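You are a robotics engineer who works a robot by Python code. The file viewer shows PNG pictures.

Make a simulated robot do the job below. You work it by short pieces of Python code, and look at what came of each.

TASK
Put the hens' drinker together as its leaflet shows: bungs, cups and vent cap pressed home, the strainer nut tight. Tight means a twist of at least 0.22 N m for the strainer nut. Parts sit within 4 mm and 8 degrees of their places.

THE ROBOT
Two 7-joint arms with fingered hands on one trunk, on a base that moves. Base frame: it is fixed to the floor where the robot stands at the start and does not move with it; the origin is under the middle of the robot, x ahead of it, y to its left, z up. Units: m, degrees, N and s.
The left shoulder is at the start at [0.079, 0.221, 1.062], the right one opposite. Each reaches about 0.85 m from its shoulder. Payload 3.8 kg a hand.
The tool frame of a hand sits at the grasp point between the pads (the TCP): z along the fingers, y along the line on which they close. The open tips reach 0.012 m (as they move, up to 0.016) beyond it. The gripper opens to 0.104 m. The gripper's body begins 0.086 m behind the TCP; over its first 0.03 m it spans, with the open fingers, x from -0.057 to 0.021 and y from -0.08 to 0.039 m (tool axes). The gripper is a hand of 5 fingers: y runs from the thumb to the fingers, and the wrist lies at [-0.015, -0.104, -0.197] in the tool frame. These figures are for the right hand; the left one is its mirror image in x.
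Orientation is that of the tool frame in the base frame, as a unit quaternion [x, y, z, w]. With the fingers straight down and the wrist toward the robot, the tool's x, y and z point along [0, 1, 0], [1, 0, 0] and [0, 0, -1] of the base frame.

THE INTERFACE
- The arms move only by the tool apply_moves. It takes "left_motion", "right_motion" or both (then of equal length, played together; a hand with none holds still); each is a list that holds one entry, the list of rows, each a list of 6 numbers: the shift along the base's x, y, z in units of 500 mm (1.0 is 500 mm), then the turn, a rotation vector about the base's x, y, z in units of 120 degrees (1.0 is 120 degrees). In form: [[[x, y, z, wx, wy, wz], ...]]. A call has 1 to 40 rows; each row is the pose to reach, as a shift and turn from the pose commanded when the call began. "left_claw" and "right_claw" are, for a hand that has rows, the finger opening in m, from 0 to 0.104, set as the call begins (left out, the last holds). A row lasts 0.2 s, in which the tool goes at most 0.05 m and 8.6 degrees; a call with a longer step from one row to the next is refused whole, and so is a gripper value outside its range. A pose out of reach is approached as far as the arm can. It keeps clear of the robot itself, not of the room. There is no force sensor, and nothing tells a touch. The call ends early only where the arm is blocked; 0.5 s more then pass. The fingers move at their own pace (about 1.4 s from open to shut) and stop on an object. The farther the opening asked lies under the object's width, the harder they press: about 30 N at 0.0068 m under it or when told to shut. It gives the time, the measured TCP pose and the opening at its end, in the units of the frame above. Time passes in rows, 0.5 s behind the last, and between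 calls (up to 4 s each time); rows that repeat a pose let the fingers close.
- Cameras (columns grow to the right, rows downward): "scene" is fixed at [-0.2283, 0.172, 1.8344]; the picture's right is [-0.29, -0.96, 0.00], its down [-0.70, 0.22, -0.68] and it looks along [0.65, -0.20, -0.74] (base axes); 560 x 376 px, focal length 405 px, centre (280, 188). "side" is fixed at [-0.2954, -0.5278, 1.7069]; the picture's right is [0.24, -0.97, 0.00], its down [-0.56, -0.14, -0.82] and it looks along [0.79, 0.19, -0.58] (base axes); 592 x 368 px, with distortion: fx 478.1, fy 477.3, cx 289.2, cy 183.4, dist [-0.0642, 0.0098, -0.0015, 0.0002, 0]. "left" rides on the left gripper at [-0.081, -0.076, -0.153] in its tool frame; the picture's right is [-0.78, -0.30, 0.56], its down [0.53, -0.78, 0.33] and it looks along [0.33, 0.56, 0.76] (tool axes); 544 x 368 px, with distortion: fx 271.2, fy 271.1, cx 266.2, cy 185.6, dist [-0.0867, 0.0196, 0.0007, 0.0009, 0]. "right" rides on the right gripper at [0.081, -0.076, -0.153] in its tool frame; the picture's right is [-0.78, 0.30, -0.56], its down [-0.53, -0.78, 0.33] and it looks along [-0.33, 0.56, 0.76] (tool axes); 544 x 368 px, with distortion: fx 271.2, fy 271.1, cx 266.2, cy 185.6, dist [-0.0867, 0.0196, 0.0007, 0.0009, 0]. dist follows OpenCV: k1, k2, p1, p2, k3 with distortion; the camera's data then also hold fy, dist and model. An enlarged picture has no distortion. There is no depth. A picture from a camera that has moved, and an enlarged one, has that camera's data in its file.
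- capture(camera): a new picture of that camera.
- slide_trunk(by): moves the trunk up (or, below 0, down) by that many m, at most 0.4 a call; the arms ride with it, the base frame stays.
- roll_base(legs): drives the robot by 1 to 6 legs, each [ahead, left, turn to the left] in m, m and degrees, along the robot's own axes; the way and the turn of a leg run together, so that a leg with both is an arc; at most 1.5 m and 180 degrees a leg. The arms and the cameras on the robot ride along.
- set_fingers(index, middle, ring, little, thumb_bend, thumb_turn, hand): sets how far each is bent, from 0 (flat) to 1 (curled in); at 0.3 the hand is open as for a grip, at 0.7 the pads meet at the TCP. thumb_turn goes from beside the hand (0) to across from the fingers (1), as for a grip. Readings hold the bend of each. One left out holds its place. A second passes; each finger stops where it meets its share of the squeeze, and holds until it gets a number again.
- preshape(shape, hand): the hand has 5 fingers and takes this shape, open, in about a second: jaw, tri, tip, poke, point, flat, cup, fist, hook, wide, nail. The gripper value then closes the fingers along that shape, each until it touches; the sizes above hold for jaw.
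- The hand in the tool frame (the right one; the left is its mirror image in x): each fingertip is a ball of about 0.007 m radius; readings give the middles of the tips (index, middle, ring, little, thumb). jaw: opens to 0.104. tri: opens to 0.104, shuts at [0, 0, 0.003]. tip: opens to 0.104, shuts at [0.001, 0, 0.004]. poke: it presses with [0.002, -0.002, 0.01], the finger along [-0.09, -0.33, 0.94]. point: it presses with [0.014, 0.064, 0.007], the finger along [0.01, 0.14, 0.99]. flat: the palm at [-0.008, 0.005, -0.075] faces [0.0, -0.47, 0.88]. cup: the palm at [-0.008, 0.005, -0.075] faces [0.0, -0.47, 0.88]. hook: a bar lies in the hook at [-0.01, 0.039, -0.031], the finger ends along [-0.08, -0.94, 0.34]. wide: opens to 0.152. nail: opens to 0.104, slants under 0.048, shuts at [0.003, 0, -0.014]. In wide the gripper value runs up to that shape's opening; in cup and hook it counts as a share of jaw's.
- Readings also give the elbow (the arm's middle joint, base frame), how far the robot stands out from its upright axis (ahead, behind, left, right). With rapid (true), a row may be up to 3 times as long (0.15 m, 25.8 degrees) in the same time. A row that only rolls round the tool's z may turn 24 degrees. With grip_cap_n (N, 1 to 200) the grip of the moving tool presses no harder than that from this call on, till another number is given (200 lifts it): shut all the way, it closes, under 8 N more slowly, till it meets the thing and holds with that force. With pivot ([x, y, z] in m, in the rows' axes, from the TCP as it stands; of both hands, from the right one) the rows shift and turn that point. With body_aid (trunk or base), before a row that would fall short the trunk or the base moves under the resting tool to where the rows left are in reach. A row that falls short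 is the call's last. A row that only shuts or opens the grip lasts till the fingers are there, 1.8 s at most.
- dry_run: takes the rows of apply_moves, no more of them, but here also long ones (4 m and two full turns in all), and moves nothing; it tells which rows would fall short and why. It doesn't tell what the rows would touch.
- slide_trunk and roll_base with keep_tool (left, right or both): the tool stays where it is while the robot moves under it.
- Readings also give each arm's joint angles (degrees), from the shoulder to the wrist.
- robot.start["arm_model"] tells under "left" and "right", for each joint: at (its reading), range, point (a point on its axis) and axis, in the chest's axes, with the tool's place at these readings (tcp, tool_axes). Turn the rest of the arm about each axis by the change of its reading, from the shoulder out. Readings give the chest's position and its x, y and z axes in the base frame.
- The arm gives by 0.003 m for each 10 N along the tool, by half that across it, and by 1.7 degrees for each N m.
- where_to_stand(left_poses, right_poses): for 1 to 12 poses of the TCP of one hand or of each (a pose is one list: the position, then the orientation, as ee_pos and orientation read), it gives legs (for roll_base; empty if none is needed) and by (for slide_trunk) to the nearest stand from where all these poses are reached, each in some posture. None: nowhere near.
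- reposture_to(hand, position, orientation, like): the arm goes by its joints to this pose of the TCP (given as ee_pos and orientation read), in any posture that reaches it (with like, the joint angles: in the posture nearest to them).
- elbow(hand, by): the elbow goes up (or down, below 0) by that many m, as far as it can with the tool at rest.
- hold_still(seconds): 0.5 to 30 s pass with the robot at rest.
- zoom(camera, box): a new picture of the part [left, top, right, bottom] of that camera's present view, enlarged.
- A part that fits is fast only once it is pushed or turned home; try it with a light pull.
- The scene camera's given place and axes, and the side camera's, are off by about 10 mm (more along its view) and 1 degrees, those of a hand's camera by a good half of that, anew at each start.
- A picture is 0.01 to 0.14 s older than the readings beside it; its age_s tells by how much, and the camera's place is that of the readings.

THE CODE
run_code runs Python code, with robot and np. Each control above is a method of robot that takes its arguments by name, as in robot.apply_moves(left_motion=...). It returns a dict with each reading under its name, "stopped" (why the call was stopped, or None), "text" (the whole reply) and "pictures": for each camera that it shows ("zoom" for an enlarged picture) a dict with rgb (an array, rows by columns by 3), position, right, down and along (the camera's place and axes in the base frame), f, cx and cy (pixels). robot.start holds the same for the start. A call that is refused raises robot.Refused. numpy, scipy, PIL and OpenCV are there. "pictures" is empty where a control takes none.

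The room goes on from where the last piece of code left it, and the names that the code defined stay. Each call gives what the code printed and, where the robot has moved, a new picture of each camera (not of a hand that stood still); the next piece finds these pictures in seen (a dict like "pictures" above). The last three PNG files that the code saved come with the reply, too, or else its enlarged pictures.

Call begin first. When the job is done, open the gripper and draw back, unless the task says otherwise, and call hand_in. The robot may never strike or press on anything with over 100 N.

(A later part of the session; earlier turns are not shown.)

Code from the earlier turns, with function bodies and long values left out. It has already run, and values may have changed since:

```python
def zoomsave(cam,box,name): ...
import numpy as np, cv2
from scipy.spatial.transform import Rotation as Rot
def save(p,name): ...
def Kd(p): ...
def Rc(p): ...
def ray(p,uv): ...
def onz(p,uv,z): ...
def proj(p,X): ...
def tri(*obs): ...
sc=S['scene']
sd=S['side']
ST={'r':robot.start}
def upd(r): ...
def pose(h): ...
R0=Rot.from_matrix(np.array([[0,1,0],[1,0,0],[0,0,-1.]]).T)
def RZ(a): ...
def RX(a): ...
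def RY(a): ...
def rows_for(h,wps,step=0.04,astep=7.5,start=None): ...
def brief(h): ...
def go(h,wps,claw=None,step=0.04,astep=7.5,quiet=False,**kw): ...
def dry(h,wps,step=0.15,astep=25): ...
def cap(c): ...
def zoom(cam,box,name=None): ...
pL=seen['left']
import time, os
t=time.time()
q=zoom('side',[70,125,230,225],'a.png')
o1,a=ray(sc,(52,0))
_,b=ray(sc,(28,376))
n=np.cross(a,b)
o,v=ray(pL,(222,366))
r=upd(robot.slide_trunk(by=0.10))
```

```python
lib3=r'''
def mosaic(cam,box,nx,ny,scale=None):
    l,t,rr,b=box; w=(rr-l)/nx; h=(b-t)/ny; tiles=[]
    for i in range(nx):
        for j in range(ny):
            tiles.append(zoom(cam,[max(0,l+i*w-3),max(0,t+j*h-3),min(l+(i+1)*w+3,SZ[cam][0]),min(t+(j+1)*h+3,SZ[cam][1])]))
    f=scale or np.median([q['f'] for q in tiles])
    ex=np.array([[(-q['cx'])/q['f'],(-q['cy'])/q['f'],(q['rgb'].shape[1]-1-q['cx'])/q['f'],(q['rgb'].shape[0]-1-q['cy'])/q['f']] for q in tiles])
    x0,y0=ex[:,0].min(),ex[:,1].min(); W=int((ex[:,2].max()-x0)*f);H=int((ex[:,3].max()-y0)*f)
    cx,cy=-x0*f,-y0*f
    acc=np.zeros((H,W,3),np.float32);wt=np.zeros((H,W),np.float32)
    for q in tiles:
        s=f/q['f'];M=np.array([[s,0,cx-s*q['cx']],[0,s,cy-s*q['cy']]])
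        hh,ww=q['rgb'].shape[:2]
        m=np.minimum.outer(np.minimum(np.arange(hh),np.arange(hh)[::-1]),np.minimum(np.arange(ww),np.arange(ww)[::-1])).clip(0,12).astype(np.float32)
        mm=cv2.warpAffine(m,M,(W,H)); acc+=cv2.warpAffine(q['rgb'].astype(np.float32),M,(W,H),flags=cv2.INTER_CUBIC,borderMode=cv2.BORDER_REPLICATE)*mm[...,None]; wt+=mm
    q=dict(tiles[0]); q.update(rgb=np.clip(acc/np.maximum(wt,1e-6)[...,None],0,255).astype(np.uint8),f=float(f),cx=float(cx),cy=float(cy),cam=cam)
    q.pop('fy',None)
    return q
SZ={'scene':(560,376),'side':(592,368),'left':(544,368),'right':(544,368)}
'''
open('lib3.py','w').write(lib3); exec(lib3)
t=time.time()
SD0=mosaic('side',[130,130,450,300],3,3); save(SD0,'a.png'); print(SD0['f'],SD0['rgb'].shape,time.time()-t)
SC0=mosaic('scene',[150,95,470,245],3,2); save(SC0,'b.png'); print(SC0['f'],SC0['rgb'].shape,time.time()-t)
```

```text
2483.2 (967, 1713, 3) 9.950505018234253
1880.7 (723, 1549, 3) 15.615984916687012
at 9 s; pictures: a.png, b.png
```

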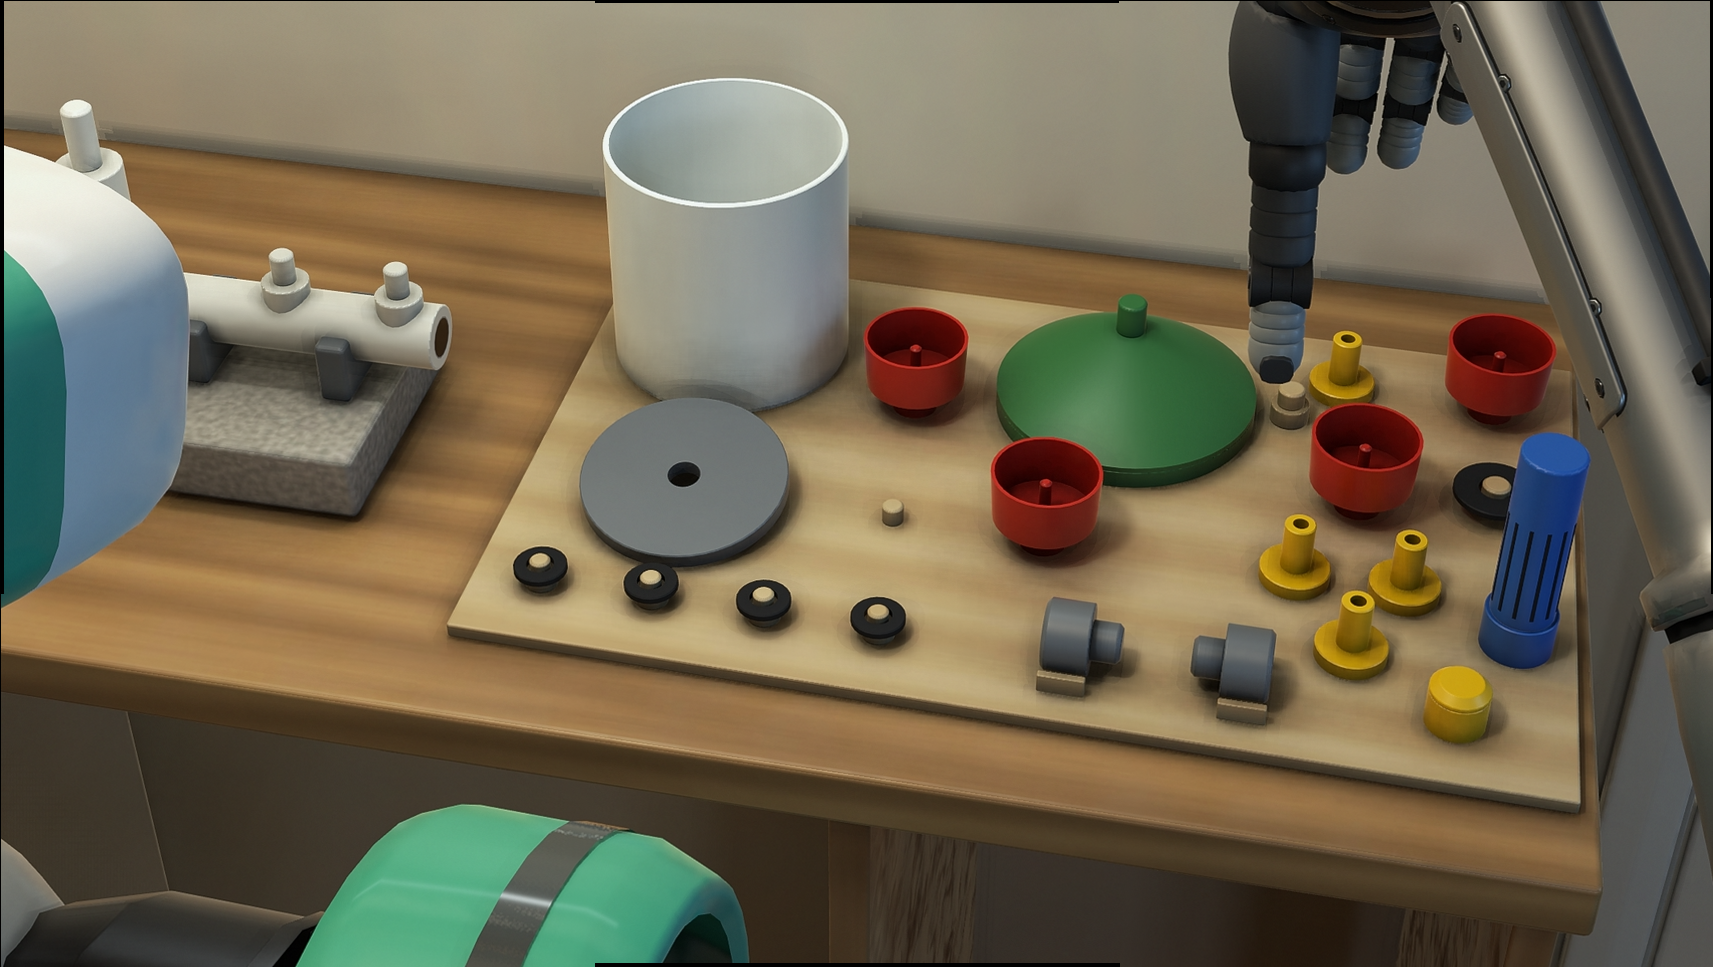

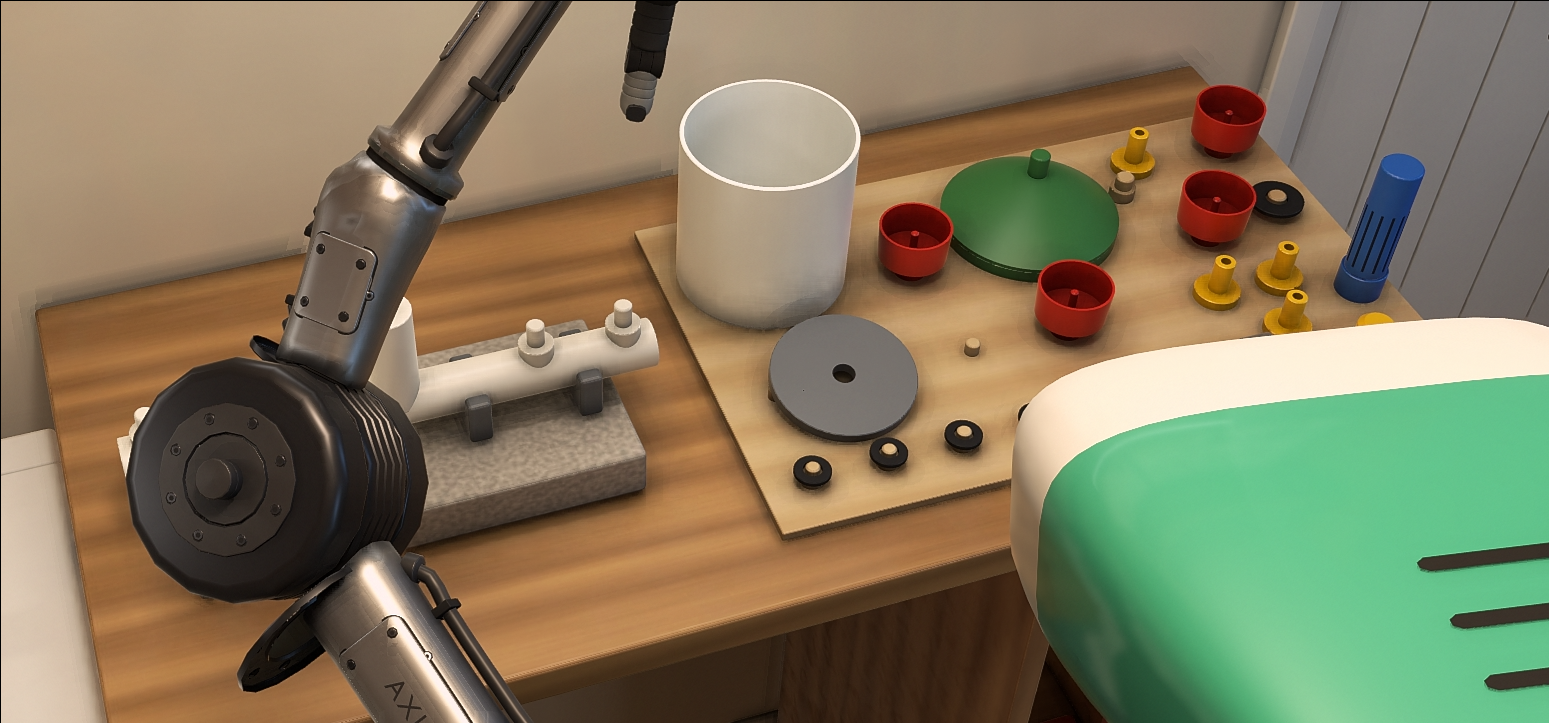

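```python
import pickle
VIEWS=[]
def view(h,n=3):
    box=[0,0,544,368]
    q=mosaic(h,box,n,n); q['tcp']=pose(h)[0]; q['quat']=pose(h)[1].as_quat(); VIEWS.append(q); return q
def sheetof(ims,name,cols=2,w=900):
    ims=[(i['rgb'] if isinstance(i,dict) else i) for i in ims]
    ims=[cv2.resize(i,(w,int(i.shape[0]*w/i.shape[1])),interpolation=cv2.INTER_AREA if i.shape[1]>w else cv2.INTER_CUBIC) for i in ims]
    h=max(i.shape[0] for i in ims); rows=(len(ims)+cols-1)//cols
    out=np.zeros((h*rows,w*cols,3),np.uint8)
    for k,i in enumerate(ims): out[(k//cols)*h:(k//cols)*h+i.shape[0],(k%cols)*w:(k%cols+1)*w]=i
    save(out,name)
for p_,R_ in [([0.52,-0.05,1.18],RZ(-10)*R0),([0.52,-0.22,1.17],RZ(-25)*R0),([0.58,-0.05,1.19],RZ(-65)*R0),([0.52,0.10,1.18],RZ(-35)*R0)]:
    r=go('left',[(p_,R_)]); print(r['left_elbow']); view('left')
sheetof(VIEWS,'a.png')
```

```text
left t=10.5 [ 0.5188 -0.0508  1.1816] rot [  0.1  -0.1 -10. ] w 0.1035 J [102.9, 41.0, -63.1, 102.5, 72.7, -95.3, 46.6] stopped: None
[0.2754, 0.2301, 1.2132]
left t=12.0 [ 0.5221 -0.221   1.1702] rot [  0.2   0.4 -24.9] w 0.1035 J [105.7, 16.2, -68.4, 87.0, 71.5, -88.9, 43.5] stopped: None
[0.3235, 0.1133, 1.2314]
left t=13.7 [ 0.5799 -0.0481  1.1883] rot [ -0.6  -0.4 -65.3] w 0.1035 J [99.7, 29.9, -55.0, 67.0, 95.7, -91.4, -25.3] stopped: None
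[0.3085, 0.1838, 1.2061]
left t=15.3 [0.5189 0.097  1.1796] rot [  0.5   0.2 -34.7] w 0.1035 J [94.7, 59.7, -52.1, 95.3, 91.6, -89.4, 0.9] stopped: None
[0.2104, 0.3003, 1.184]
at 15 s; pictures: scene, left, side, a.png
```

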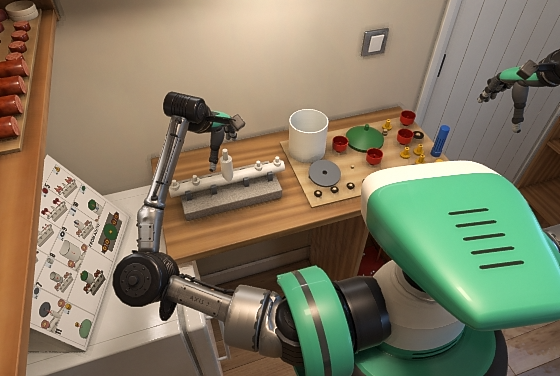

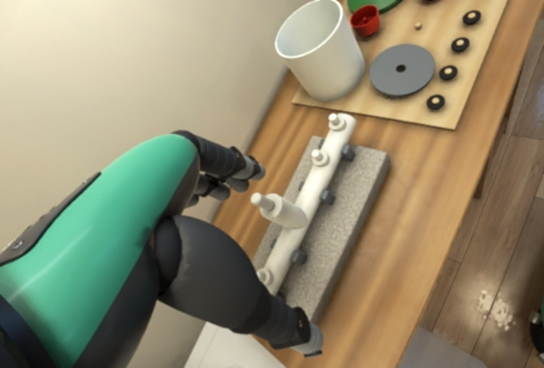

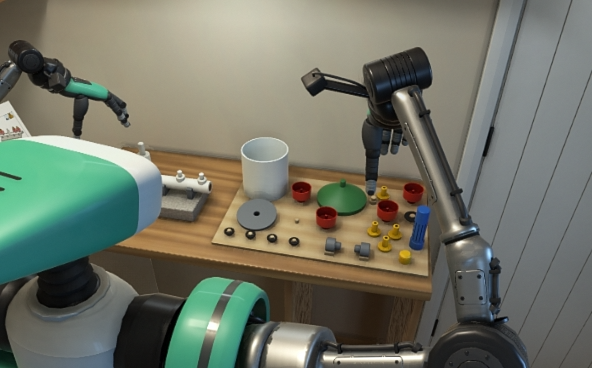

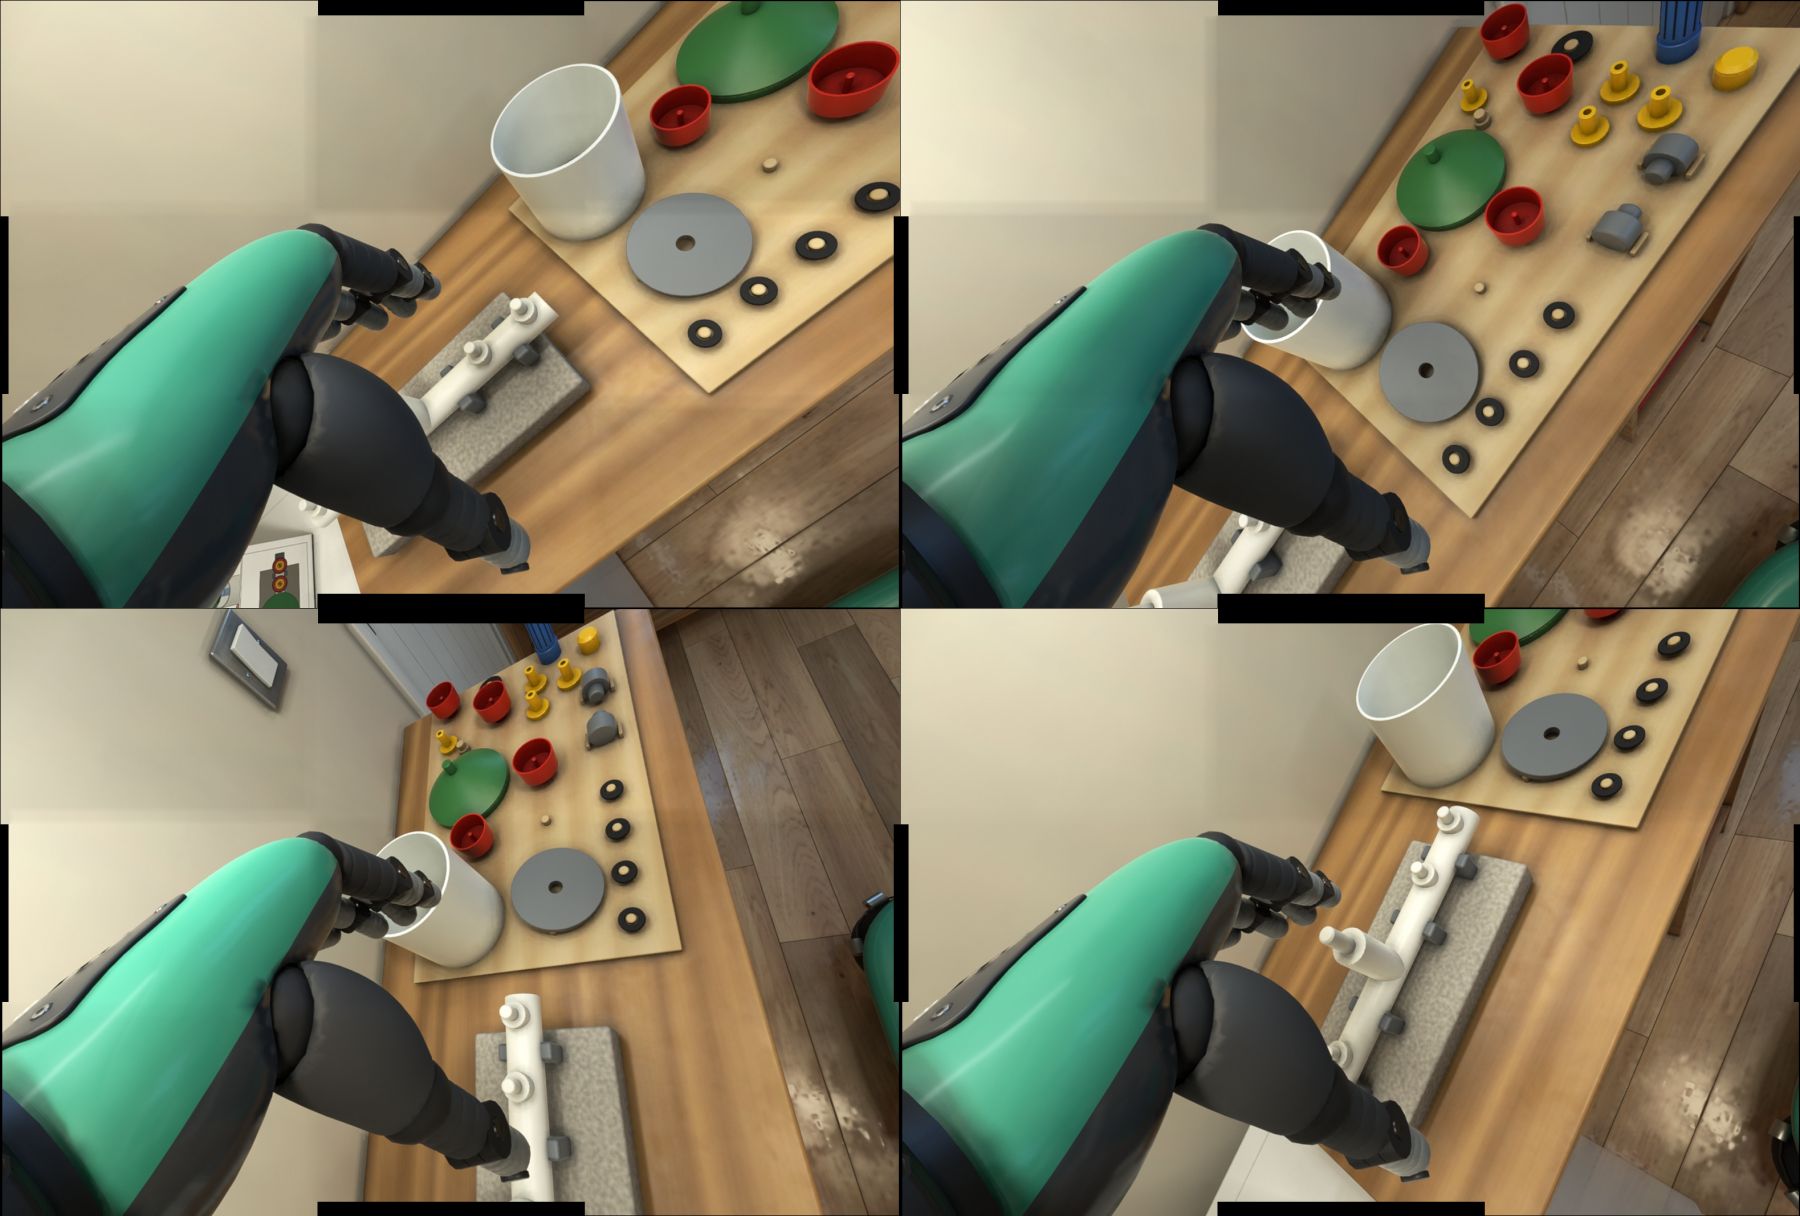

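```python
n0=len(VIEWS)
for p_,R_ in [([0.55,0.17,1.19],RZ(-15)*RY(15)*R0),([0.58,0.05,1.19],RZ(-30)*RY(-25)*R0),([0.55,-0.10,1.19],RZ(-20)*RX(25)*R0),([0.52,-0.12,1.19],RZ(-30)*RX(-20)*R0)]:
    d=robot.dry_run(left_motion=[rows_for('left',[(p_,R_)],0.15,25)])['text']; print(d[:150].split('\n')[0])
    r=go('left',[(p_,R_)]); print(r['left_elbow']); view('left')
r=go('left',[([0.42,0.15,1.19],RZ(-30)*R0)]); print(r['left_elbow'])
sheetof(VIEWS[n0:],'a.png')
```

```text
every row is in reach
left t=16.7 [0.5493 0.1718 1.1926] rot [  1.5  15.1 -15.2] w 0.1035 J [104.1, 49.8, -59.1, 71.0, 80.6, -104.4, 4.3] stopped: None
[0.2468, 0.2667, 1.2174]
every row is in reach
left t=18.3 [0.5824 0.0492 1.1892] rot [ -6.4 -24.5 -29.1] w 0.1035 J [83.4, 62.7, -49.1, 103.9, 81.1, -58.5, 9.7] stopped: None
[0.1961, 0.3064, 1.1609]
every row is in reach
left t=20.0 [ 0.5479 -0.1     1.1899] rot [ 24.6  -4.3 -19.9] w 0.1035 J [107.8, 23.7, -70.7, 92.5, 58.5, -101.4, 30.7] stopped: None
[0.3112, 0.1513, 1.242]
every row is in reach
left t=21.9 [ 0.5206 -0.1171  1.1903] rot [-19.5   4.9 -29.7] w 0.1035 J [90.4, 33.2, -48.3, 92.0, 84.5, -86.9, 31.6] stopped: None
[0.2972, 0.1988, 1.1679]
left t=24.1 [0.4199 0.1481 1.1893] rot [ -0.2   0.2 -29.8] w 0.1035 J [78.9, 78.8, -32.5, 112.3, 100.3, -91.7, 5.4] stopped: None
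[0.1157, 0.3421, 1.1794]
at 24 s; pictures: scene, left, side, a.png
```

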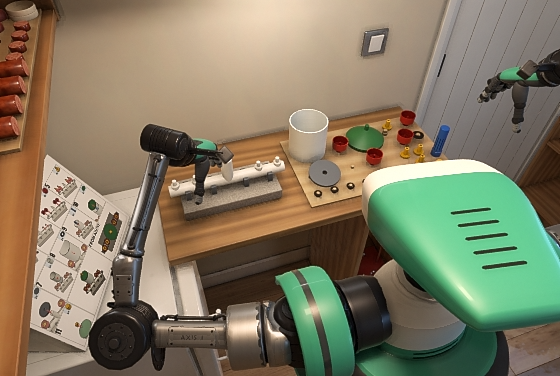

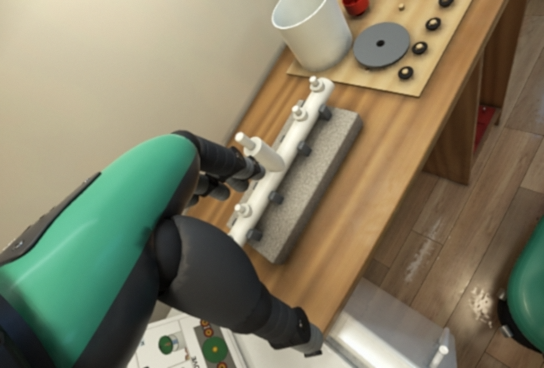

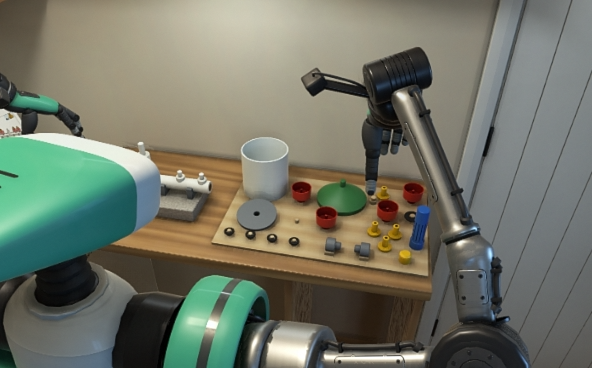

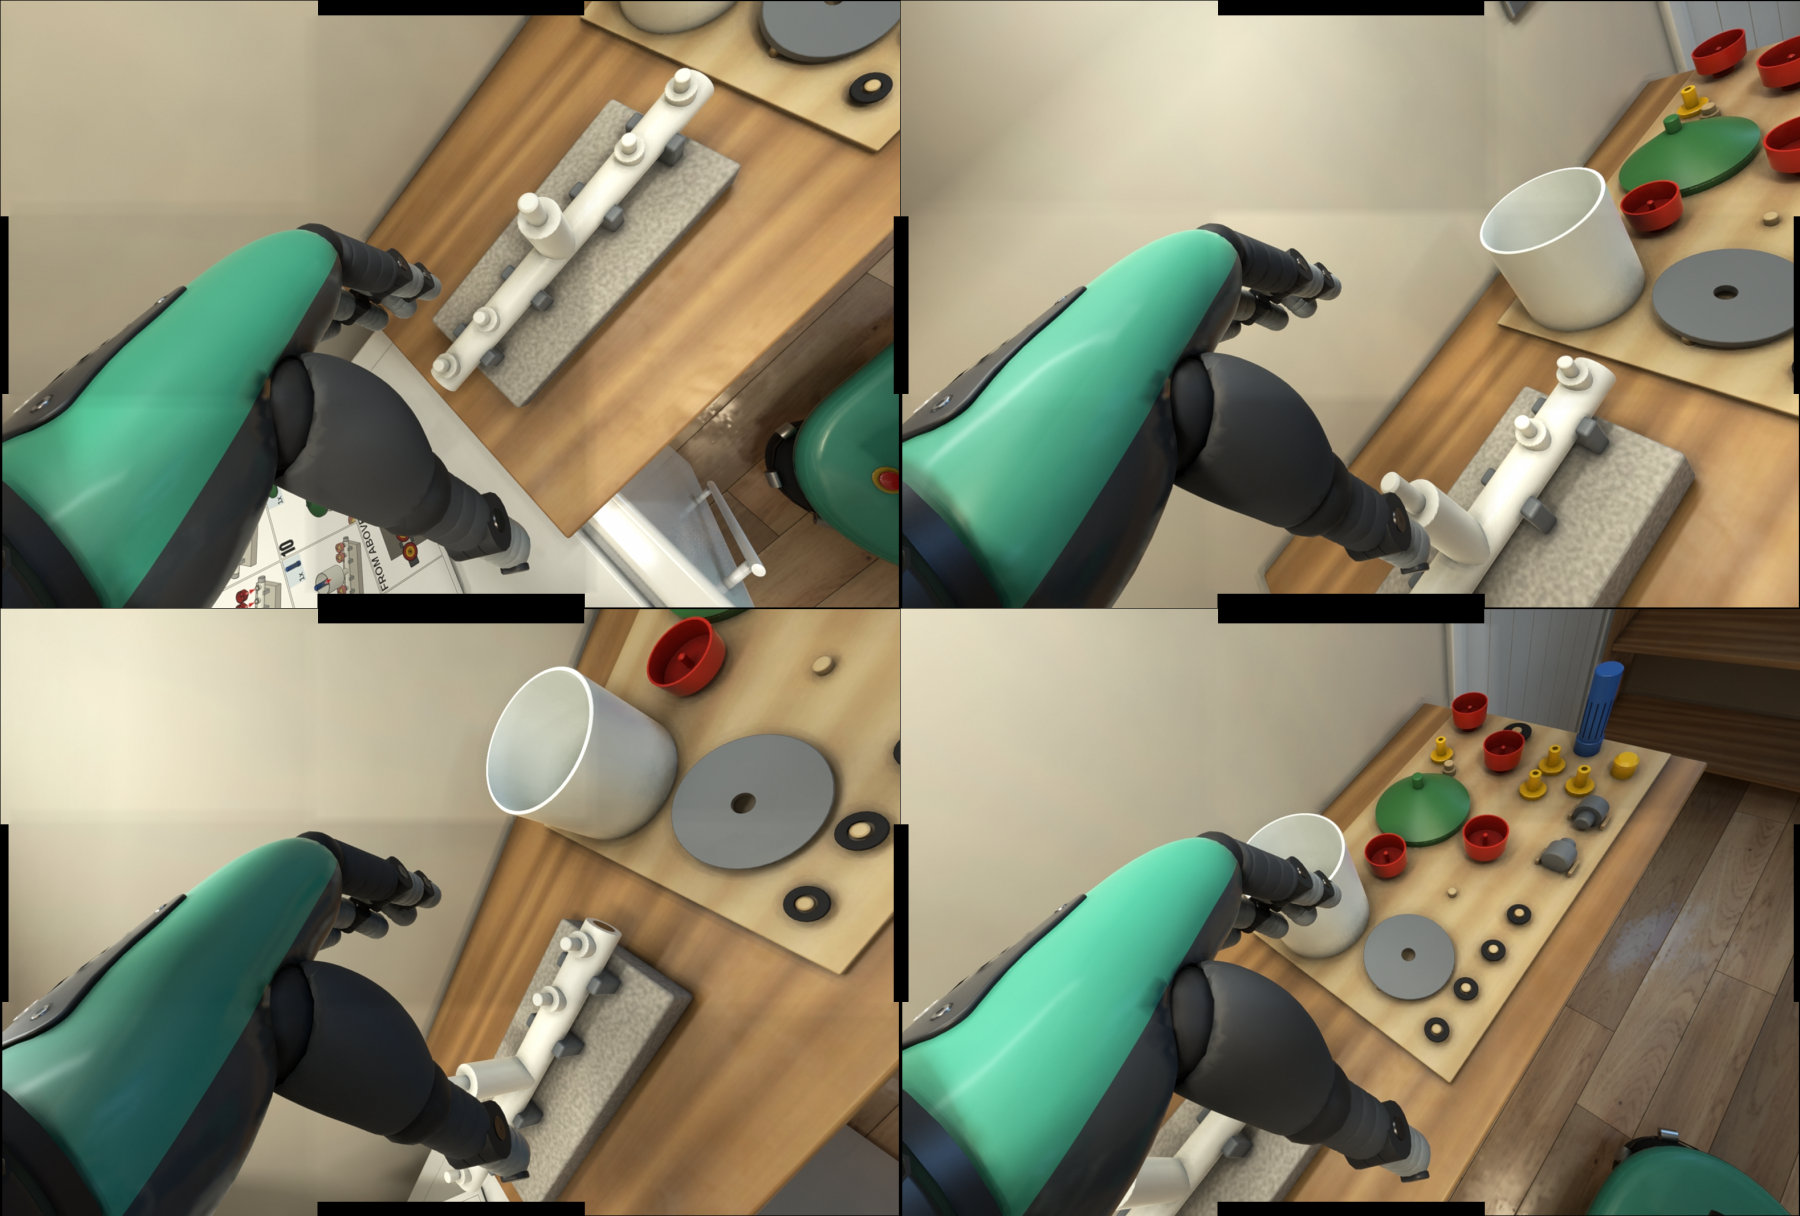

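```python
n0=len(VIEWS)
for p_,R_ in [([0.50,-0.55,1.15],RZ(10)*R0),([0.58,-0.50,1.15],RZ(60)*R0),([0.55,-0.42,1.15],RZ(15)*RY(18)*R0),([0.55,-0.38,1.15],RZ(30)*RY(-22)*R0),([0.53,-0.33,1.16],RZ(-15)*RX(-20)*R0),([0.52,-0.25,1.17],RZ(30)*RX(20)*R0),([0.55,-0.13,1.18],RZ(45)*R0),([0.56,-0.15,1.18],RZ(10)*RY(10)*R0)]:
    d=robot.dry_run(right_motion=[rows_for('right',[(p_,R_)],0.15,25)])['text']; print(d[:150].split('\n')[0])
    r=go('right',[(p_,R_)]); print(r['right_elbow']); view('right')
sheetof(VIEWS[n0:n0+4],'a.png');sheetof(VIEWS[n0+4:],'b.png')
pickle.dump((VIEWS,SD0,SC0),open('views.pkl','wb'))
```

```text
every row is in reach
right t=25.9 [ 0.4989 -0.5502  1.1521] rot [ 0.2 -0.2 10.1] w 0.1037 J [-0.6, 110.8, 21.2, 100.3, 108.2, -62.3, 8.1] stopped: None
[0.0835, -0.6511, 1.2881]
every row is in reach
right t=28.5 [ 0.5799 -0.5008  1.1482] rot [-0.1  0.3 60. ] w 0.1037 J [-43.0, 131.8, 48.7, 59.1, 147.7, -76.3, -59.4] stopped: None
[0.2137, -0.5854, 1.2998]
every row is in reach
right t=30.3 [ 0.5514 -0.4203  1.1512] rot [-2.8 17.5 14.5] w 0.1037 J [-33.0, 139.2, 46.7, 79.3, 121.9, -73.4, 10.6] stopped: None
[0.2103, -0.5612, 1.3409]
every row is in reach
right t=31.9 [ 0.5493 -0.3777  1.1491] rot [  5.7 -21.2  30.1] w 0.1037 J [-26.0, 111.7, 44.9, 111.9, 102.0, -34.2, 10.2] stopped: None
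[0.1312, -0.6482, 1.2704]
every row is in reach
right t=34.7 [ 0.53   -0.3291  1.1611] rot [-19.8   2.7 -14.9] w 0.1037 J [-44.8, 147.0, 71.9, 96.7, 80.9, -96.4, 64.4] stopped: None
[0.2476, -0.5173, 1.3267]
every row is in reach
right t=36.8 [ 0.5202 -0.2529  1.1702] rot [19.8  5.1 29.3] w 0.1037 J [-51.5, 130.5, 77.3, 95.6, 118.3, -58.8, 21.6] stopped: None
[0.2265, -0.5878, 1.2824]
right hand would fall short: row 2 (row 2: joint 2 at its end (1 is at the shoulder); short by 0.048 m and 9.0 degrees; another posture of the arm rea
right t=38.6 [ 0.5389 -0.1748  1.175 ] rot [ 7.3  1.8 39.4] w 0.1037 J [-56.4, 146.7, 85.1, 86.9, 108.2, -63.0, 18.5] stopped: None
[0.2751, -0.5199, 1.2904]
right hand would fall short: row 1, 2 (row 1: joint 2 at its end (1 is at the shoulder); short by 0.017 m and 15.0 degrees; another posture of the arm
right t=39.9 [ 0.5383 -0.1763  1.1745] rot [ 7.5  1.7 39. ] w 0.1037 J [-57.6, 146.4, 87.3, 87.0, 106.5, -64.4, 19.4] stopped: None
[0.2793, -0.5227, 1.2865]
at 40 s; pictures: scene, right, side, a.png, b.png
```

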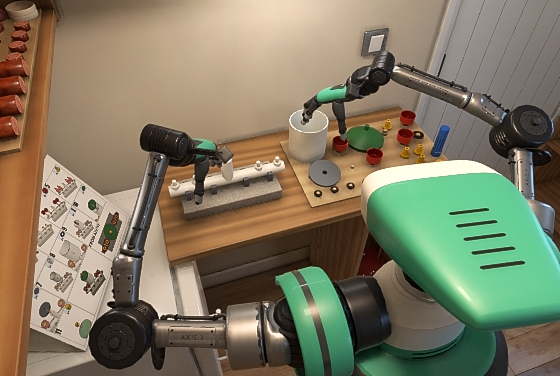

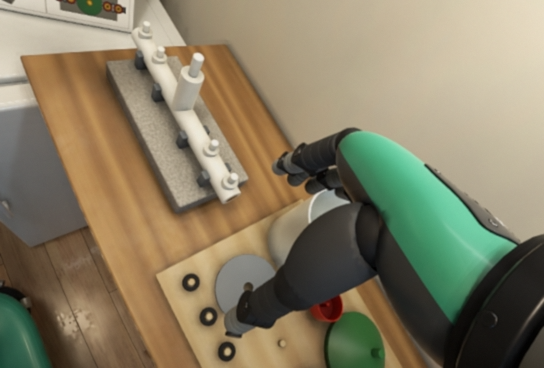

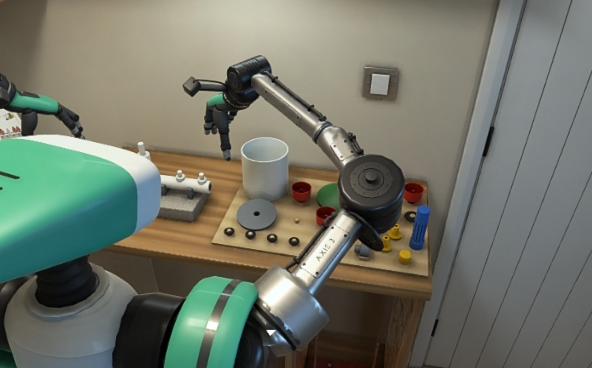

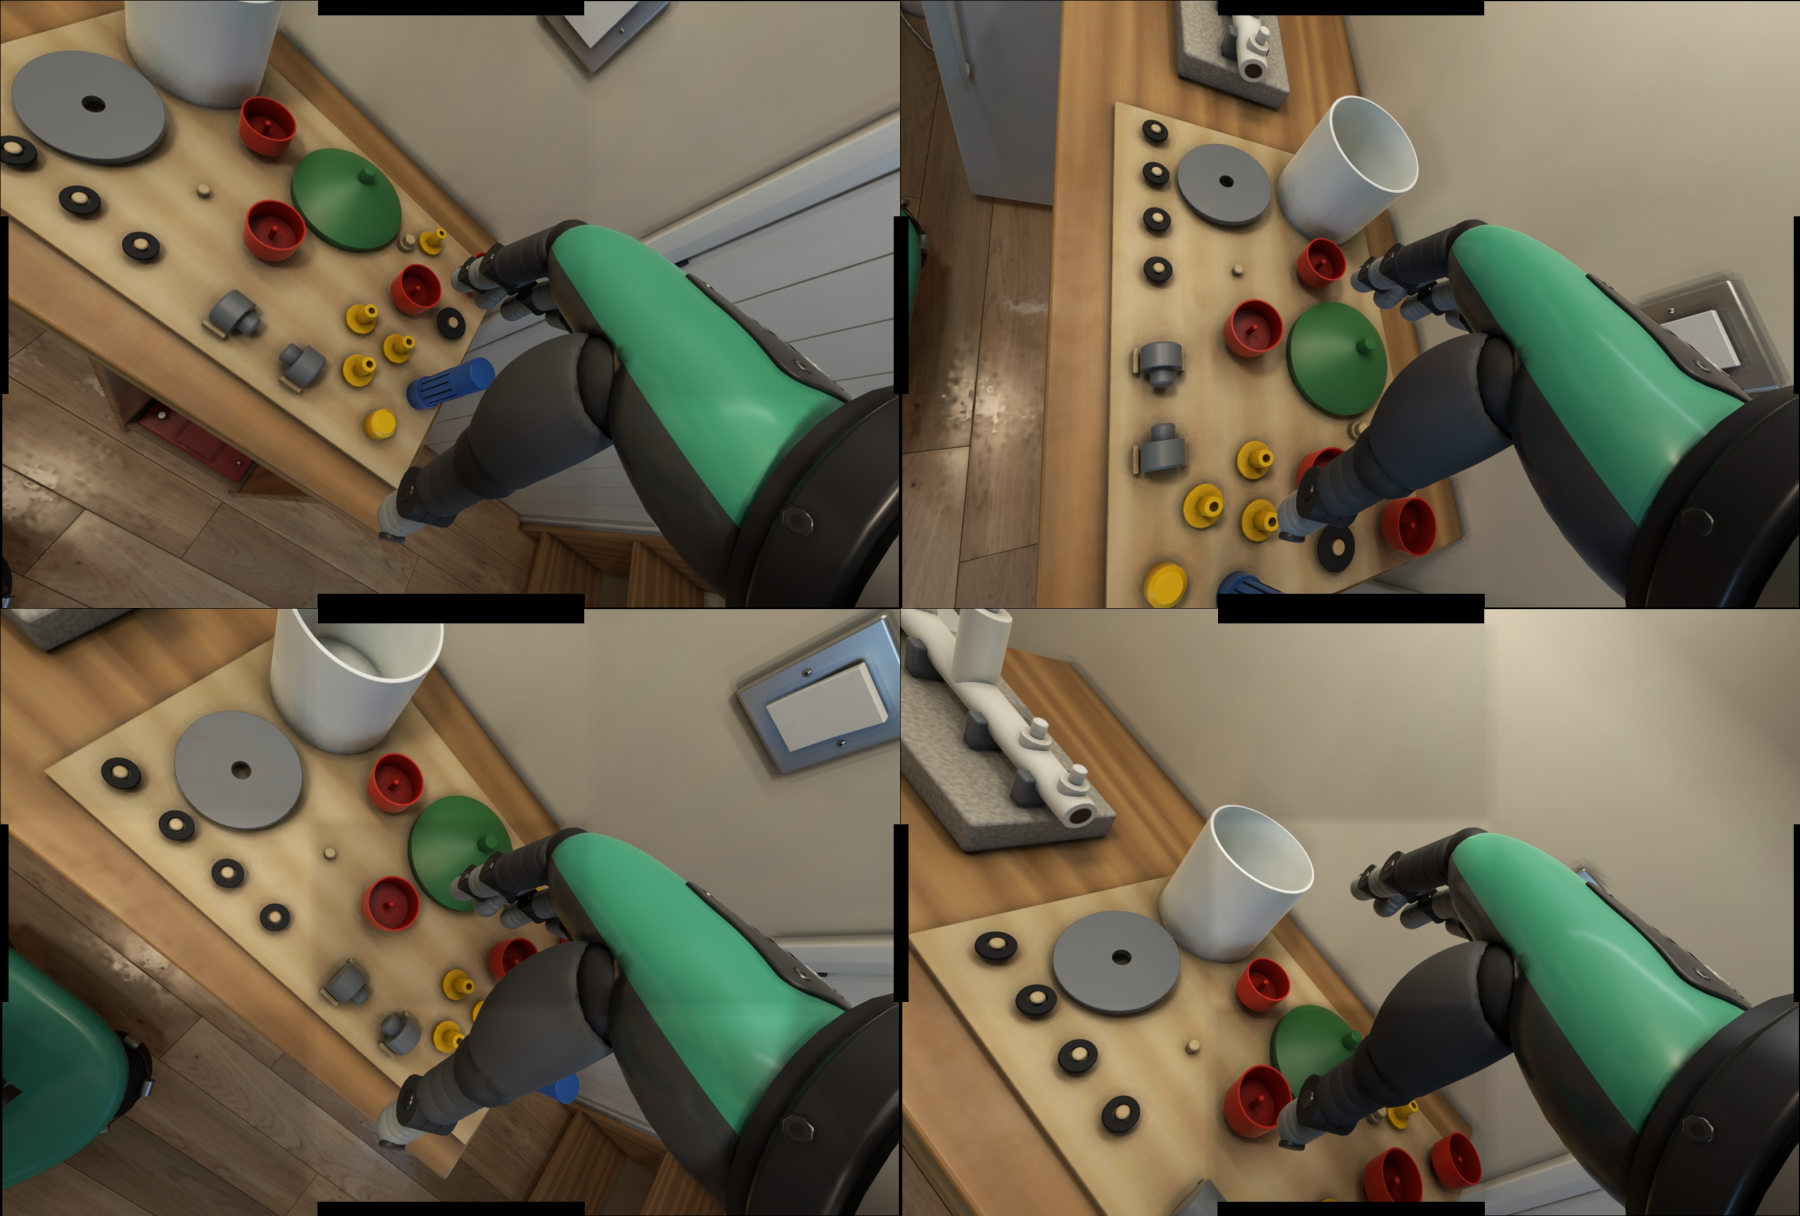

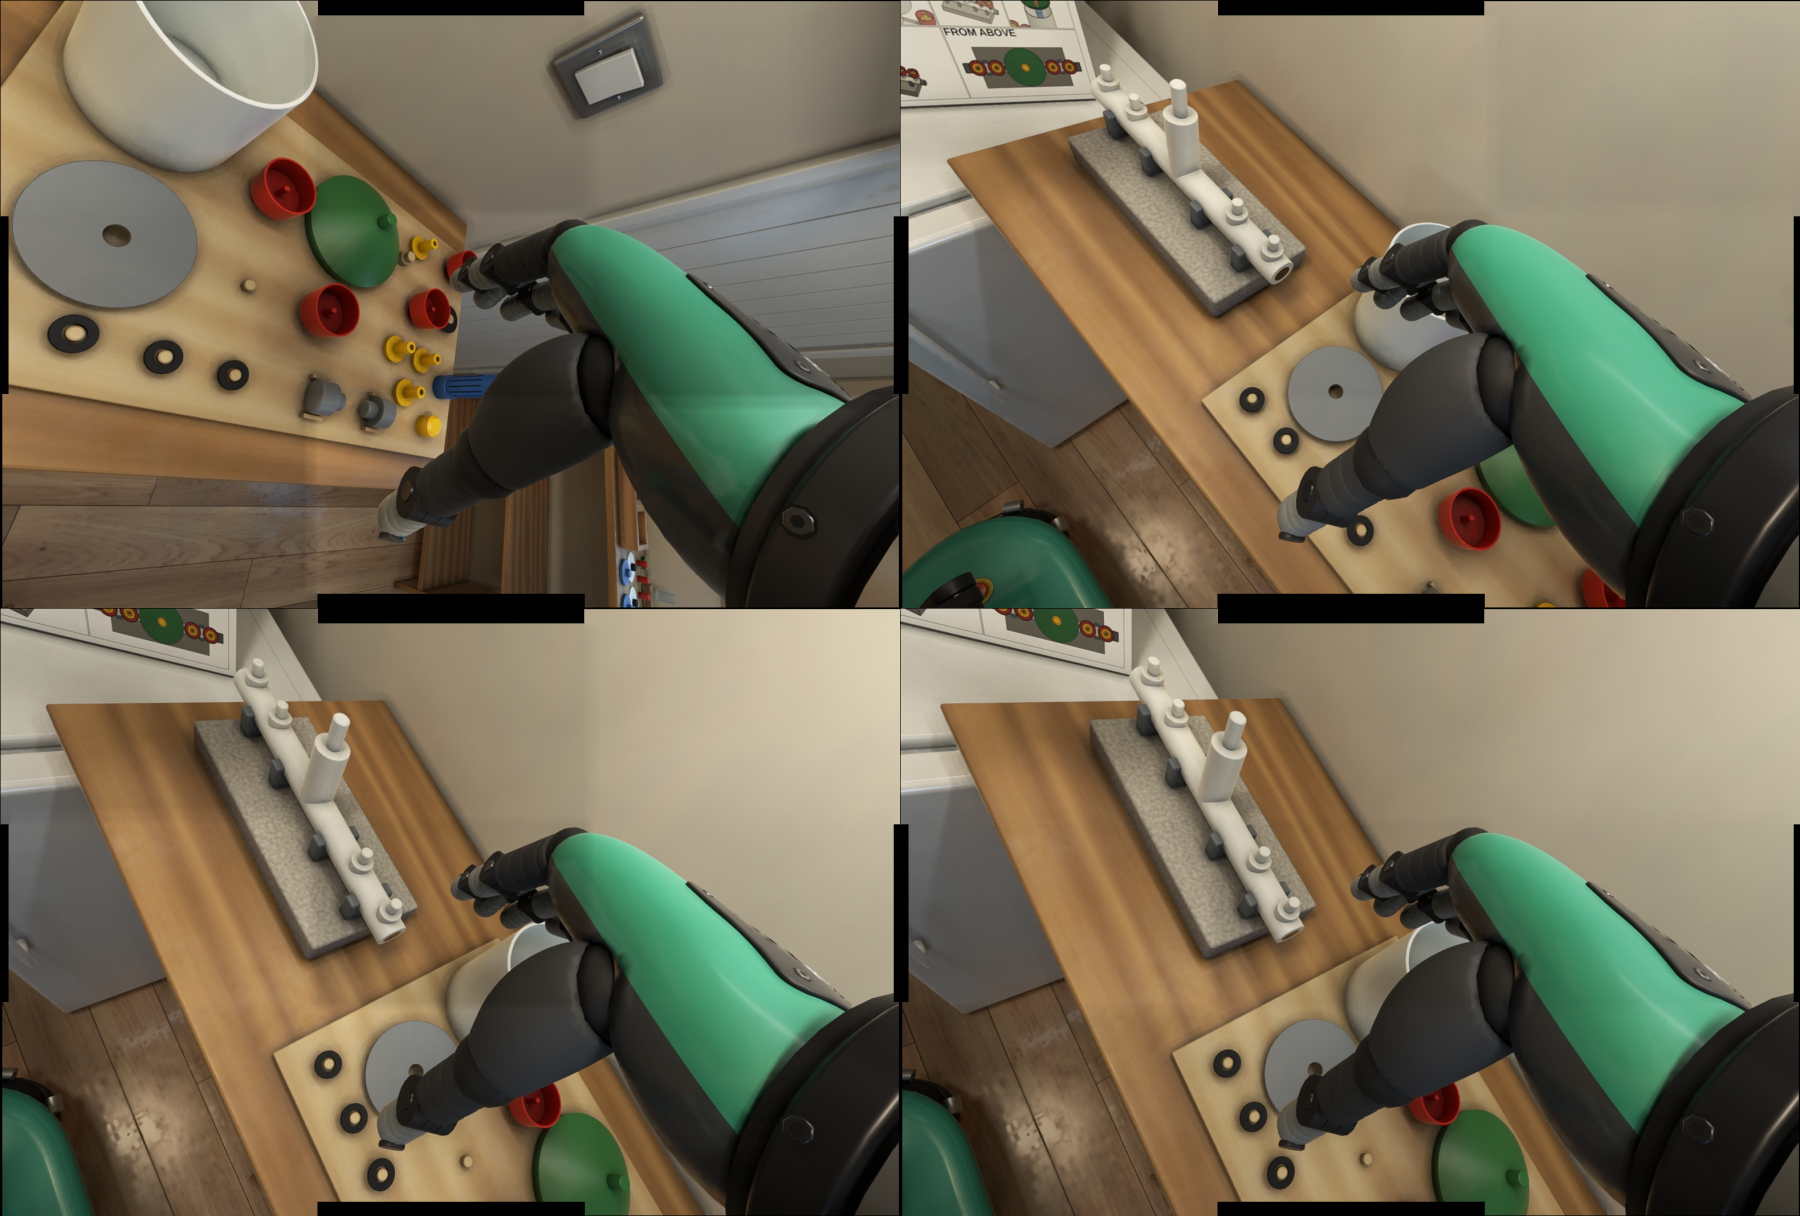

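```python
from scipy.optimize import least_squares
obs={
0:dict(W1=(704,332),W2=(759,289),W3=(816,243),W4=(879,194),D=(685,243),N4=(516,303),N3=(470,346),P=(770,163)),
1:dict(W1=(1454,458),W2=(1488,410),W3=(1523,362),W4=(1558,313),D=(1426,370),P=(1480,287),K=(1432,151),F1=(1467,84),F2=(1588,111),F3=(1619,66),F4=(1661,92)),
2:dict(W1=(631,918),W2=(623,870),W3=(617,827),W4=(611,788),D=(555,887),N4=(507,1011),N3=(508,1086),P=(545,819),K=(446,764)),
3:dict(W1=(1606,783),W2=(1629,735),W3=(1652,688),W4=(1674,642),D=(1551,733),N4=(1444,813),N3=(1418,869),S=(1327,935),P=(1582,662)),
4:dict(W1=(872,85),N4=(682,76),N3=(628,141),S=(527,203),N2=(480,318),N1=(439,365)),
5:dict(D=(1725,292),N4=(1564,362),N3=(1522,423),S=(1391,479),P=(1771,217),K=(1671,119)),
6:dict(W1=(805,903),W2=(860,830),D=(743,803),P=(823,664),N4=(566,943),N3=(539,998)),
7:dict(W1=(1436,1028),W2=(1465,987),W3=(1492,949),W4=(1519,912),D=(1408,954),P=(1452,891),K=(1417,776)),
8:dict(W2=(13,147),W3=(79,198),W4=(141,244),D=(93,103),P=(203,189),K=(369,171),F1=(440,233),F2=(372,311),F3=(410,341),F4=(369,364)),
9:dict(W1=(1156,128),W2=(1157,171),W3=(1158,217),W4=(1159,267),D=(1226,181),P=(1238,269),K=(1369,344),F2=(1266,458),F3=(1272,521),F4=(1214,506),N4=(1264,32)),
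10:dict(W1=(120,772),W2=(176,824),W3=(227,872),W4=(275,916),D=(241,770),P=(330,853),K=(492,843),F2=(467,986)),
11:dict(W1=(997,943),W2=(1038,997),W3=(1079,1053),W4=(1123,1112),D=(1121,957),P=(1193,1046),N4=(1079,771),N3=(1040,724)),
12:dict(W2=(75,332),W3=(164,356),W4=(235,374),D=(117,235),P=(249,285),K=(390,219),F1=(434,243),F2=(411,347),F3=(437,359),F4=(421,392)),
13:dict(W1=(1252,398),W2=(1286,439),D=(1336,391),N4=(1274,241),N3=(1237,205),S=(1178,85),N2=(1134,99),N1=(1104,69)),
14:dict(W1=(328,1064),W2=(354,1117),W3=(381,1174),N4=(397,904),N3=(366,854),S=(341,720),N2=(282,707),N1=(257,664),P=(467,1161)),
15:dict(W1=(1227,1062),W2=(1253,1116),N4=(1295,903),N3=(1264,852),S=(1237,718),N2=(1178,705),N1=(1153,662),K=(1518,1177)),
16:dict(W1=(539,560),W2=(650,577),W3=(763,594),W4=(877,611),D=(684,474),P=(892,505),K=(1133,301),F1=(1347,338),F2=(1300,523),F3=(1412,539),F4=(1358,600),N4=(395,268),N3=(281,254),S=(75,107)),
17:dict(W1=(812,467),W2=(889,449),W3=(964,431),D=(843,373),P=(972,343),K=(1040,155),F1=(1139,132),F2=(1225,261),F3=(1289,247),F4=(1297,296),N4=(623,305),N3=(535,325))}
ALL=VIEWS[:16]+[SD0,SC0]
print([v['rgb'].shape for v in ALL[::4]],ALL[0]['f'])
O=[]
for i,d in obs.items():
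    v=ALL[i]
    for k,(u,w) in d.items():
        if i<16:
            s=v['rgb'].shape[1]/900; j=i%4; u=(u-900*(j%2)+.5)*s-.5; w=(w-608*(j//2)+.5)*s-.5
        O.append((i,k,np.array([u,w],float)))
names=sorted({o[1] for o in O}); CAMS=['left','right','side','scene']
X0={k:tri(*[(ALL[i],uv) for i,kk,uv in O if kk==k])[0] for k in names}
def corr(p,d):
    R=Rc(p); q=dict(p); q['position']=np.array(p['position'])+R@d[:3]; R2=R@Rot.from_rotvec(d[3:6]).as_matrix()
    q['right'],q['down'],q['along']=R2.T; return q
def pp(p,X):
    c=(np.asarray(X)-p['position'])@Rc(p); return np.stack([p['f']*c[...,0]/c[...,2]+p['cx'],p['f']*c[...,1]/c[...,2]+p['cy']],-1)
def unpack(x):
    D={c:x[6*i:6*i+6] for i,c in enumerate(CAMS)}; X={k:x[24+3*i:27+3*i] for i,k in enumerate(names)}; return D,X
def res(x):
    D,X=unpack(x); V=[corr(v,D[v['cam']]) for v in ALL]
    return np.concatenate([(pp(V[i],X[k])-uv)/1.5 for i,k,uv in O]+[D[c]/np.array([.01,.01,.01,.02,.02,.02]) for c in CAMS])
x0=np.concatenate([np.zeros(24)]+[X0[k] for k in names])
s=least_squares(res,x0,loss='soft_l1',x_scale=0.001); D,X=unpack(s.x)
e=res(s.x)[:2*len(O)].reshape(-1,2)*1.5
print('rms',np.sqrt((e**2).mean()))
for i in range(18): print(i,np.round(np.mean([ee for ee,o in zip(e,O) if o[0]==i],0),1),np.round(np.std([ee for ee,o in zip(e,O) if o[0]==i],0),1))
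for c in CAMS: print(c,D[c][:3]*1000,np.degrees(D[c][3:]))
for k in names: print(k,X[k])
```

```text
[(1068, 1579, 3), (1068, 1579, 3), (1068, 1579, 3), (1068, 1579, 3), (967, 1713, 3)] 713.8
rms 1.4124450897193659
0 [-1.6 -1.2] [1.1 0.8]
1 [ 0.6 -0.1] [1.1 1.2]
2 [1.3 0.1] [1.2 0.3]
3 [0.7 0. ] [1.2 1. ]
4 [2.2 0.7] [1.1 1.1]
5 [-0.6  1.2] [0.7 2. ]
6 [-2.  -0.7] [0.7 0.6]
7 [-0.8  1.2] [0.7 0.5]
8 [-0.1 -0.1] [1.2 0.7]
9 [-0.1  0.1] [0.6 0.5]
10 [-3.  -0.3] [1.3 0.8]
11 [-0.5  1.9] [0.5 1.1]
12 [ 1.9 -0.9] [1.9 0.6]
13 [0.1 0.7] [1.4 1.3]
14 [-0.3  0.4] [1.3 0.7]
15 [ 1.  -1.3] [1.4 1.1]
16 [0.  0.1] [0.5 1.1]
17 [-0. -0.] [0.5 0.5]
left [-8.1272 -0.8067 11.6231] [0.513  0.4652 0.132 ]
right [-0.1745  0.2144 -2.9402] [-0.1881  0.4869  0.4998]
side [ 5.4548 -7.5119  4.8211] [-0.5991  0.3809  0.0248]
scene [-9.483  -5.0585 -7.0403] [ 0.6028  0.1726 -0.4799]
D [ 0.618  -0.2305  0.928 ]
F1 [ 0.7885 -0.5408  0.943 ]
F2 [ 0.6335 -0.5311  0.9432]
F3 [ 0.6343 -0.5829  0.9435]
F4 [ 0.5851 -0.5612  0.9435]
K [ 0.7474 -0.4322  0.9752]
N1 [0.6318 0.2352 1.0061]
N2 [0.6344 0.1748 1.0055]
N3 [ 0.6408 -0.0179  1.0074]
N4 [ 0.6427 -0.078   1.0085]
P [ 0.6291 -0.3339  0.9178]
S [0.6368 0.078  1.0828]
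W1 [ 0.5454 -0.181   0.9225]
W2 [ 0.5461 -0.2357  0.9233]
W3 [ 0.5469 -0.2905  0.9233]
W4 [ 0.548  -0.3453  0.9233]
at 40 s; pictures: none, as the robot has not moved
```

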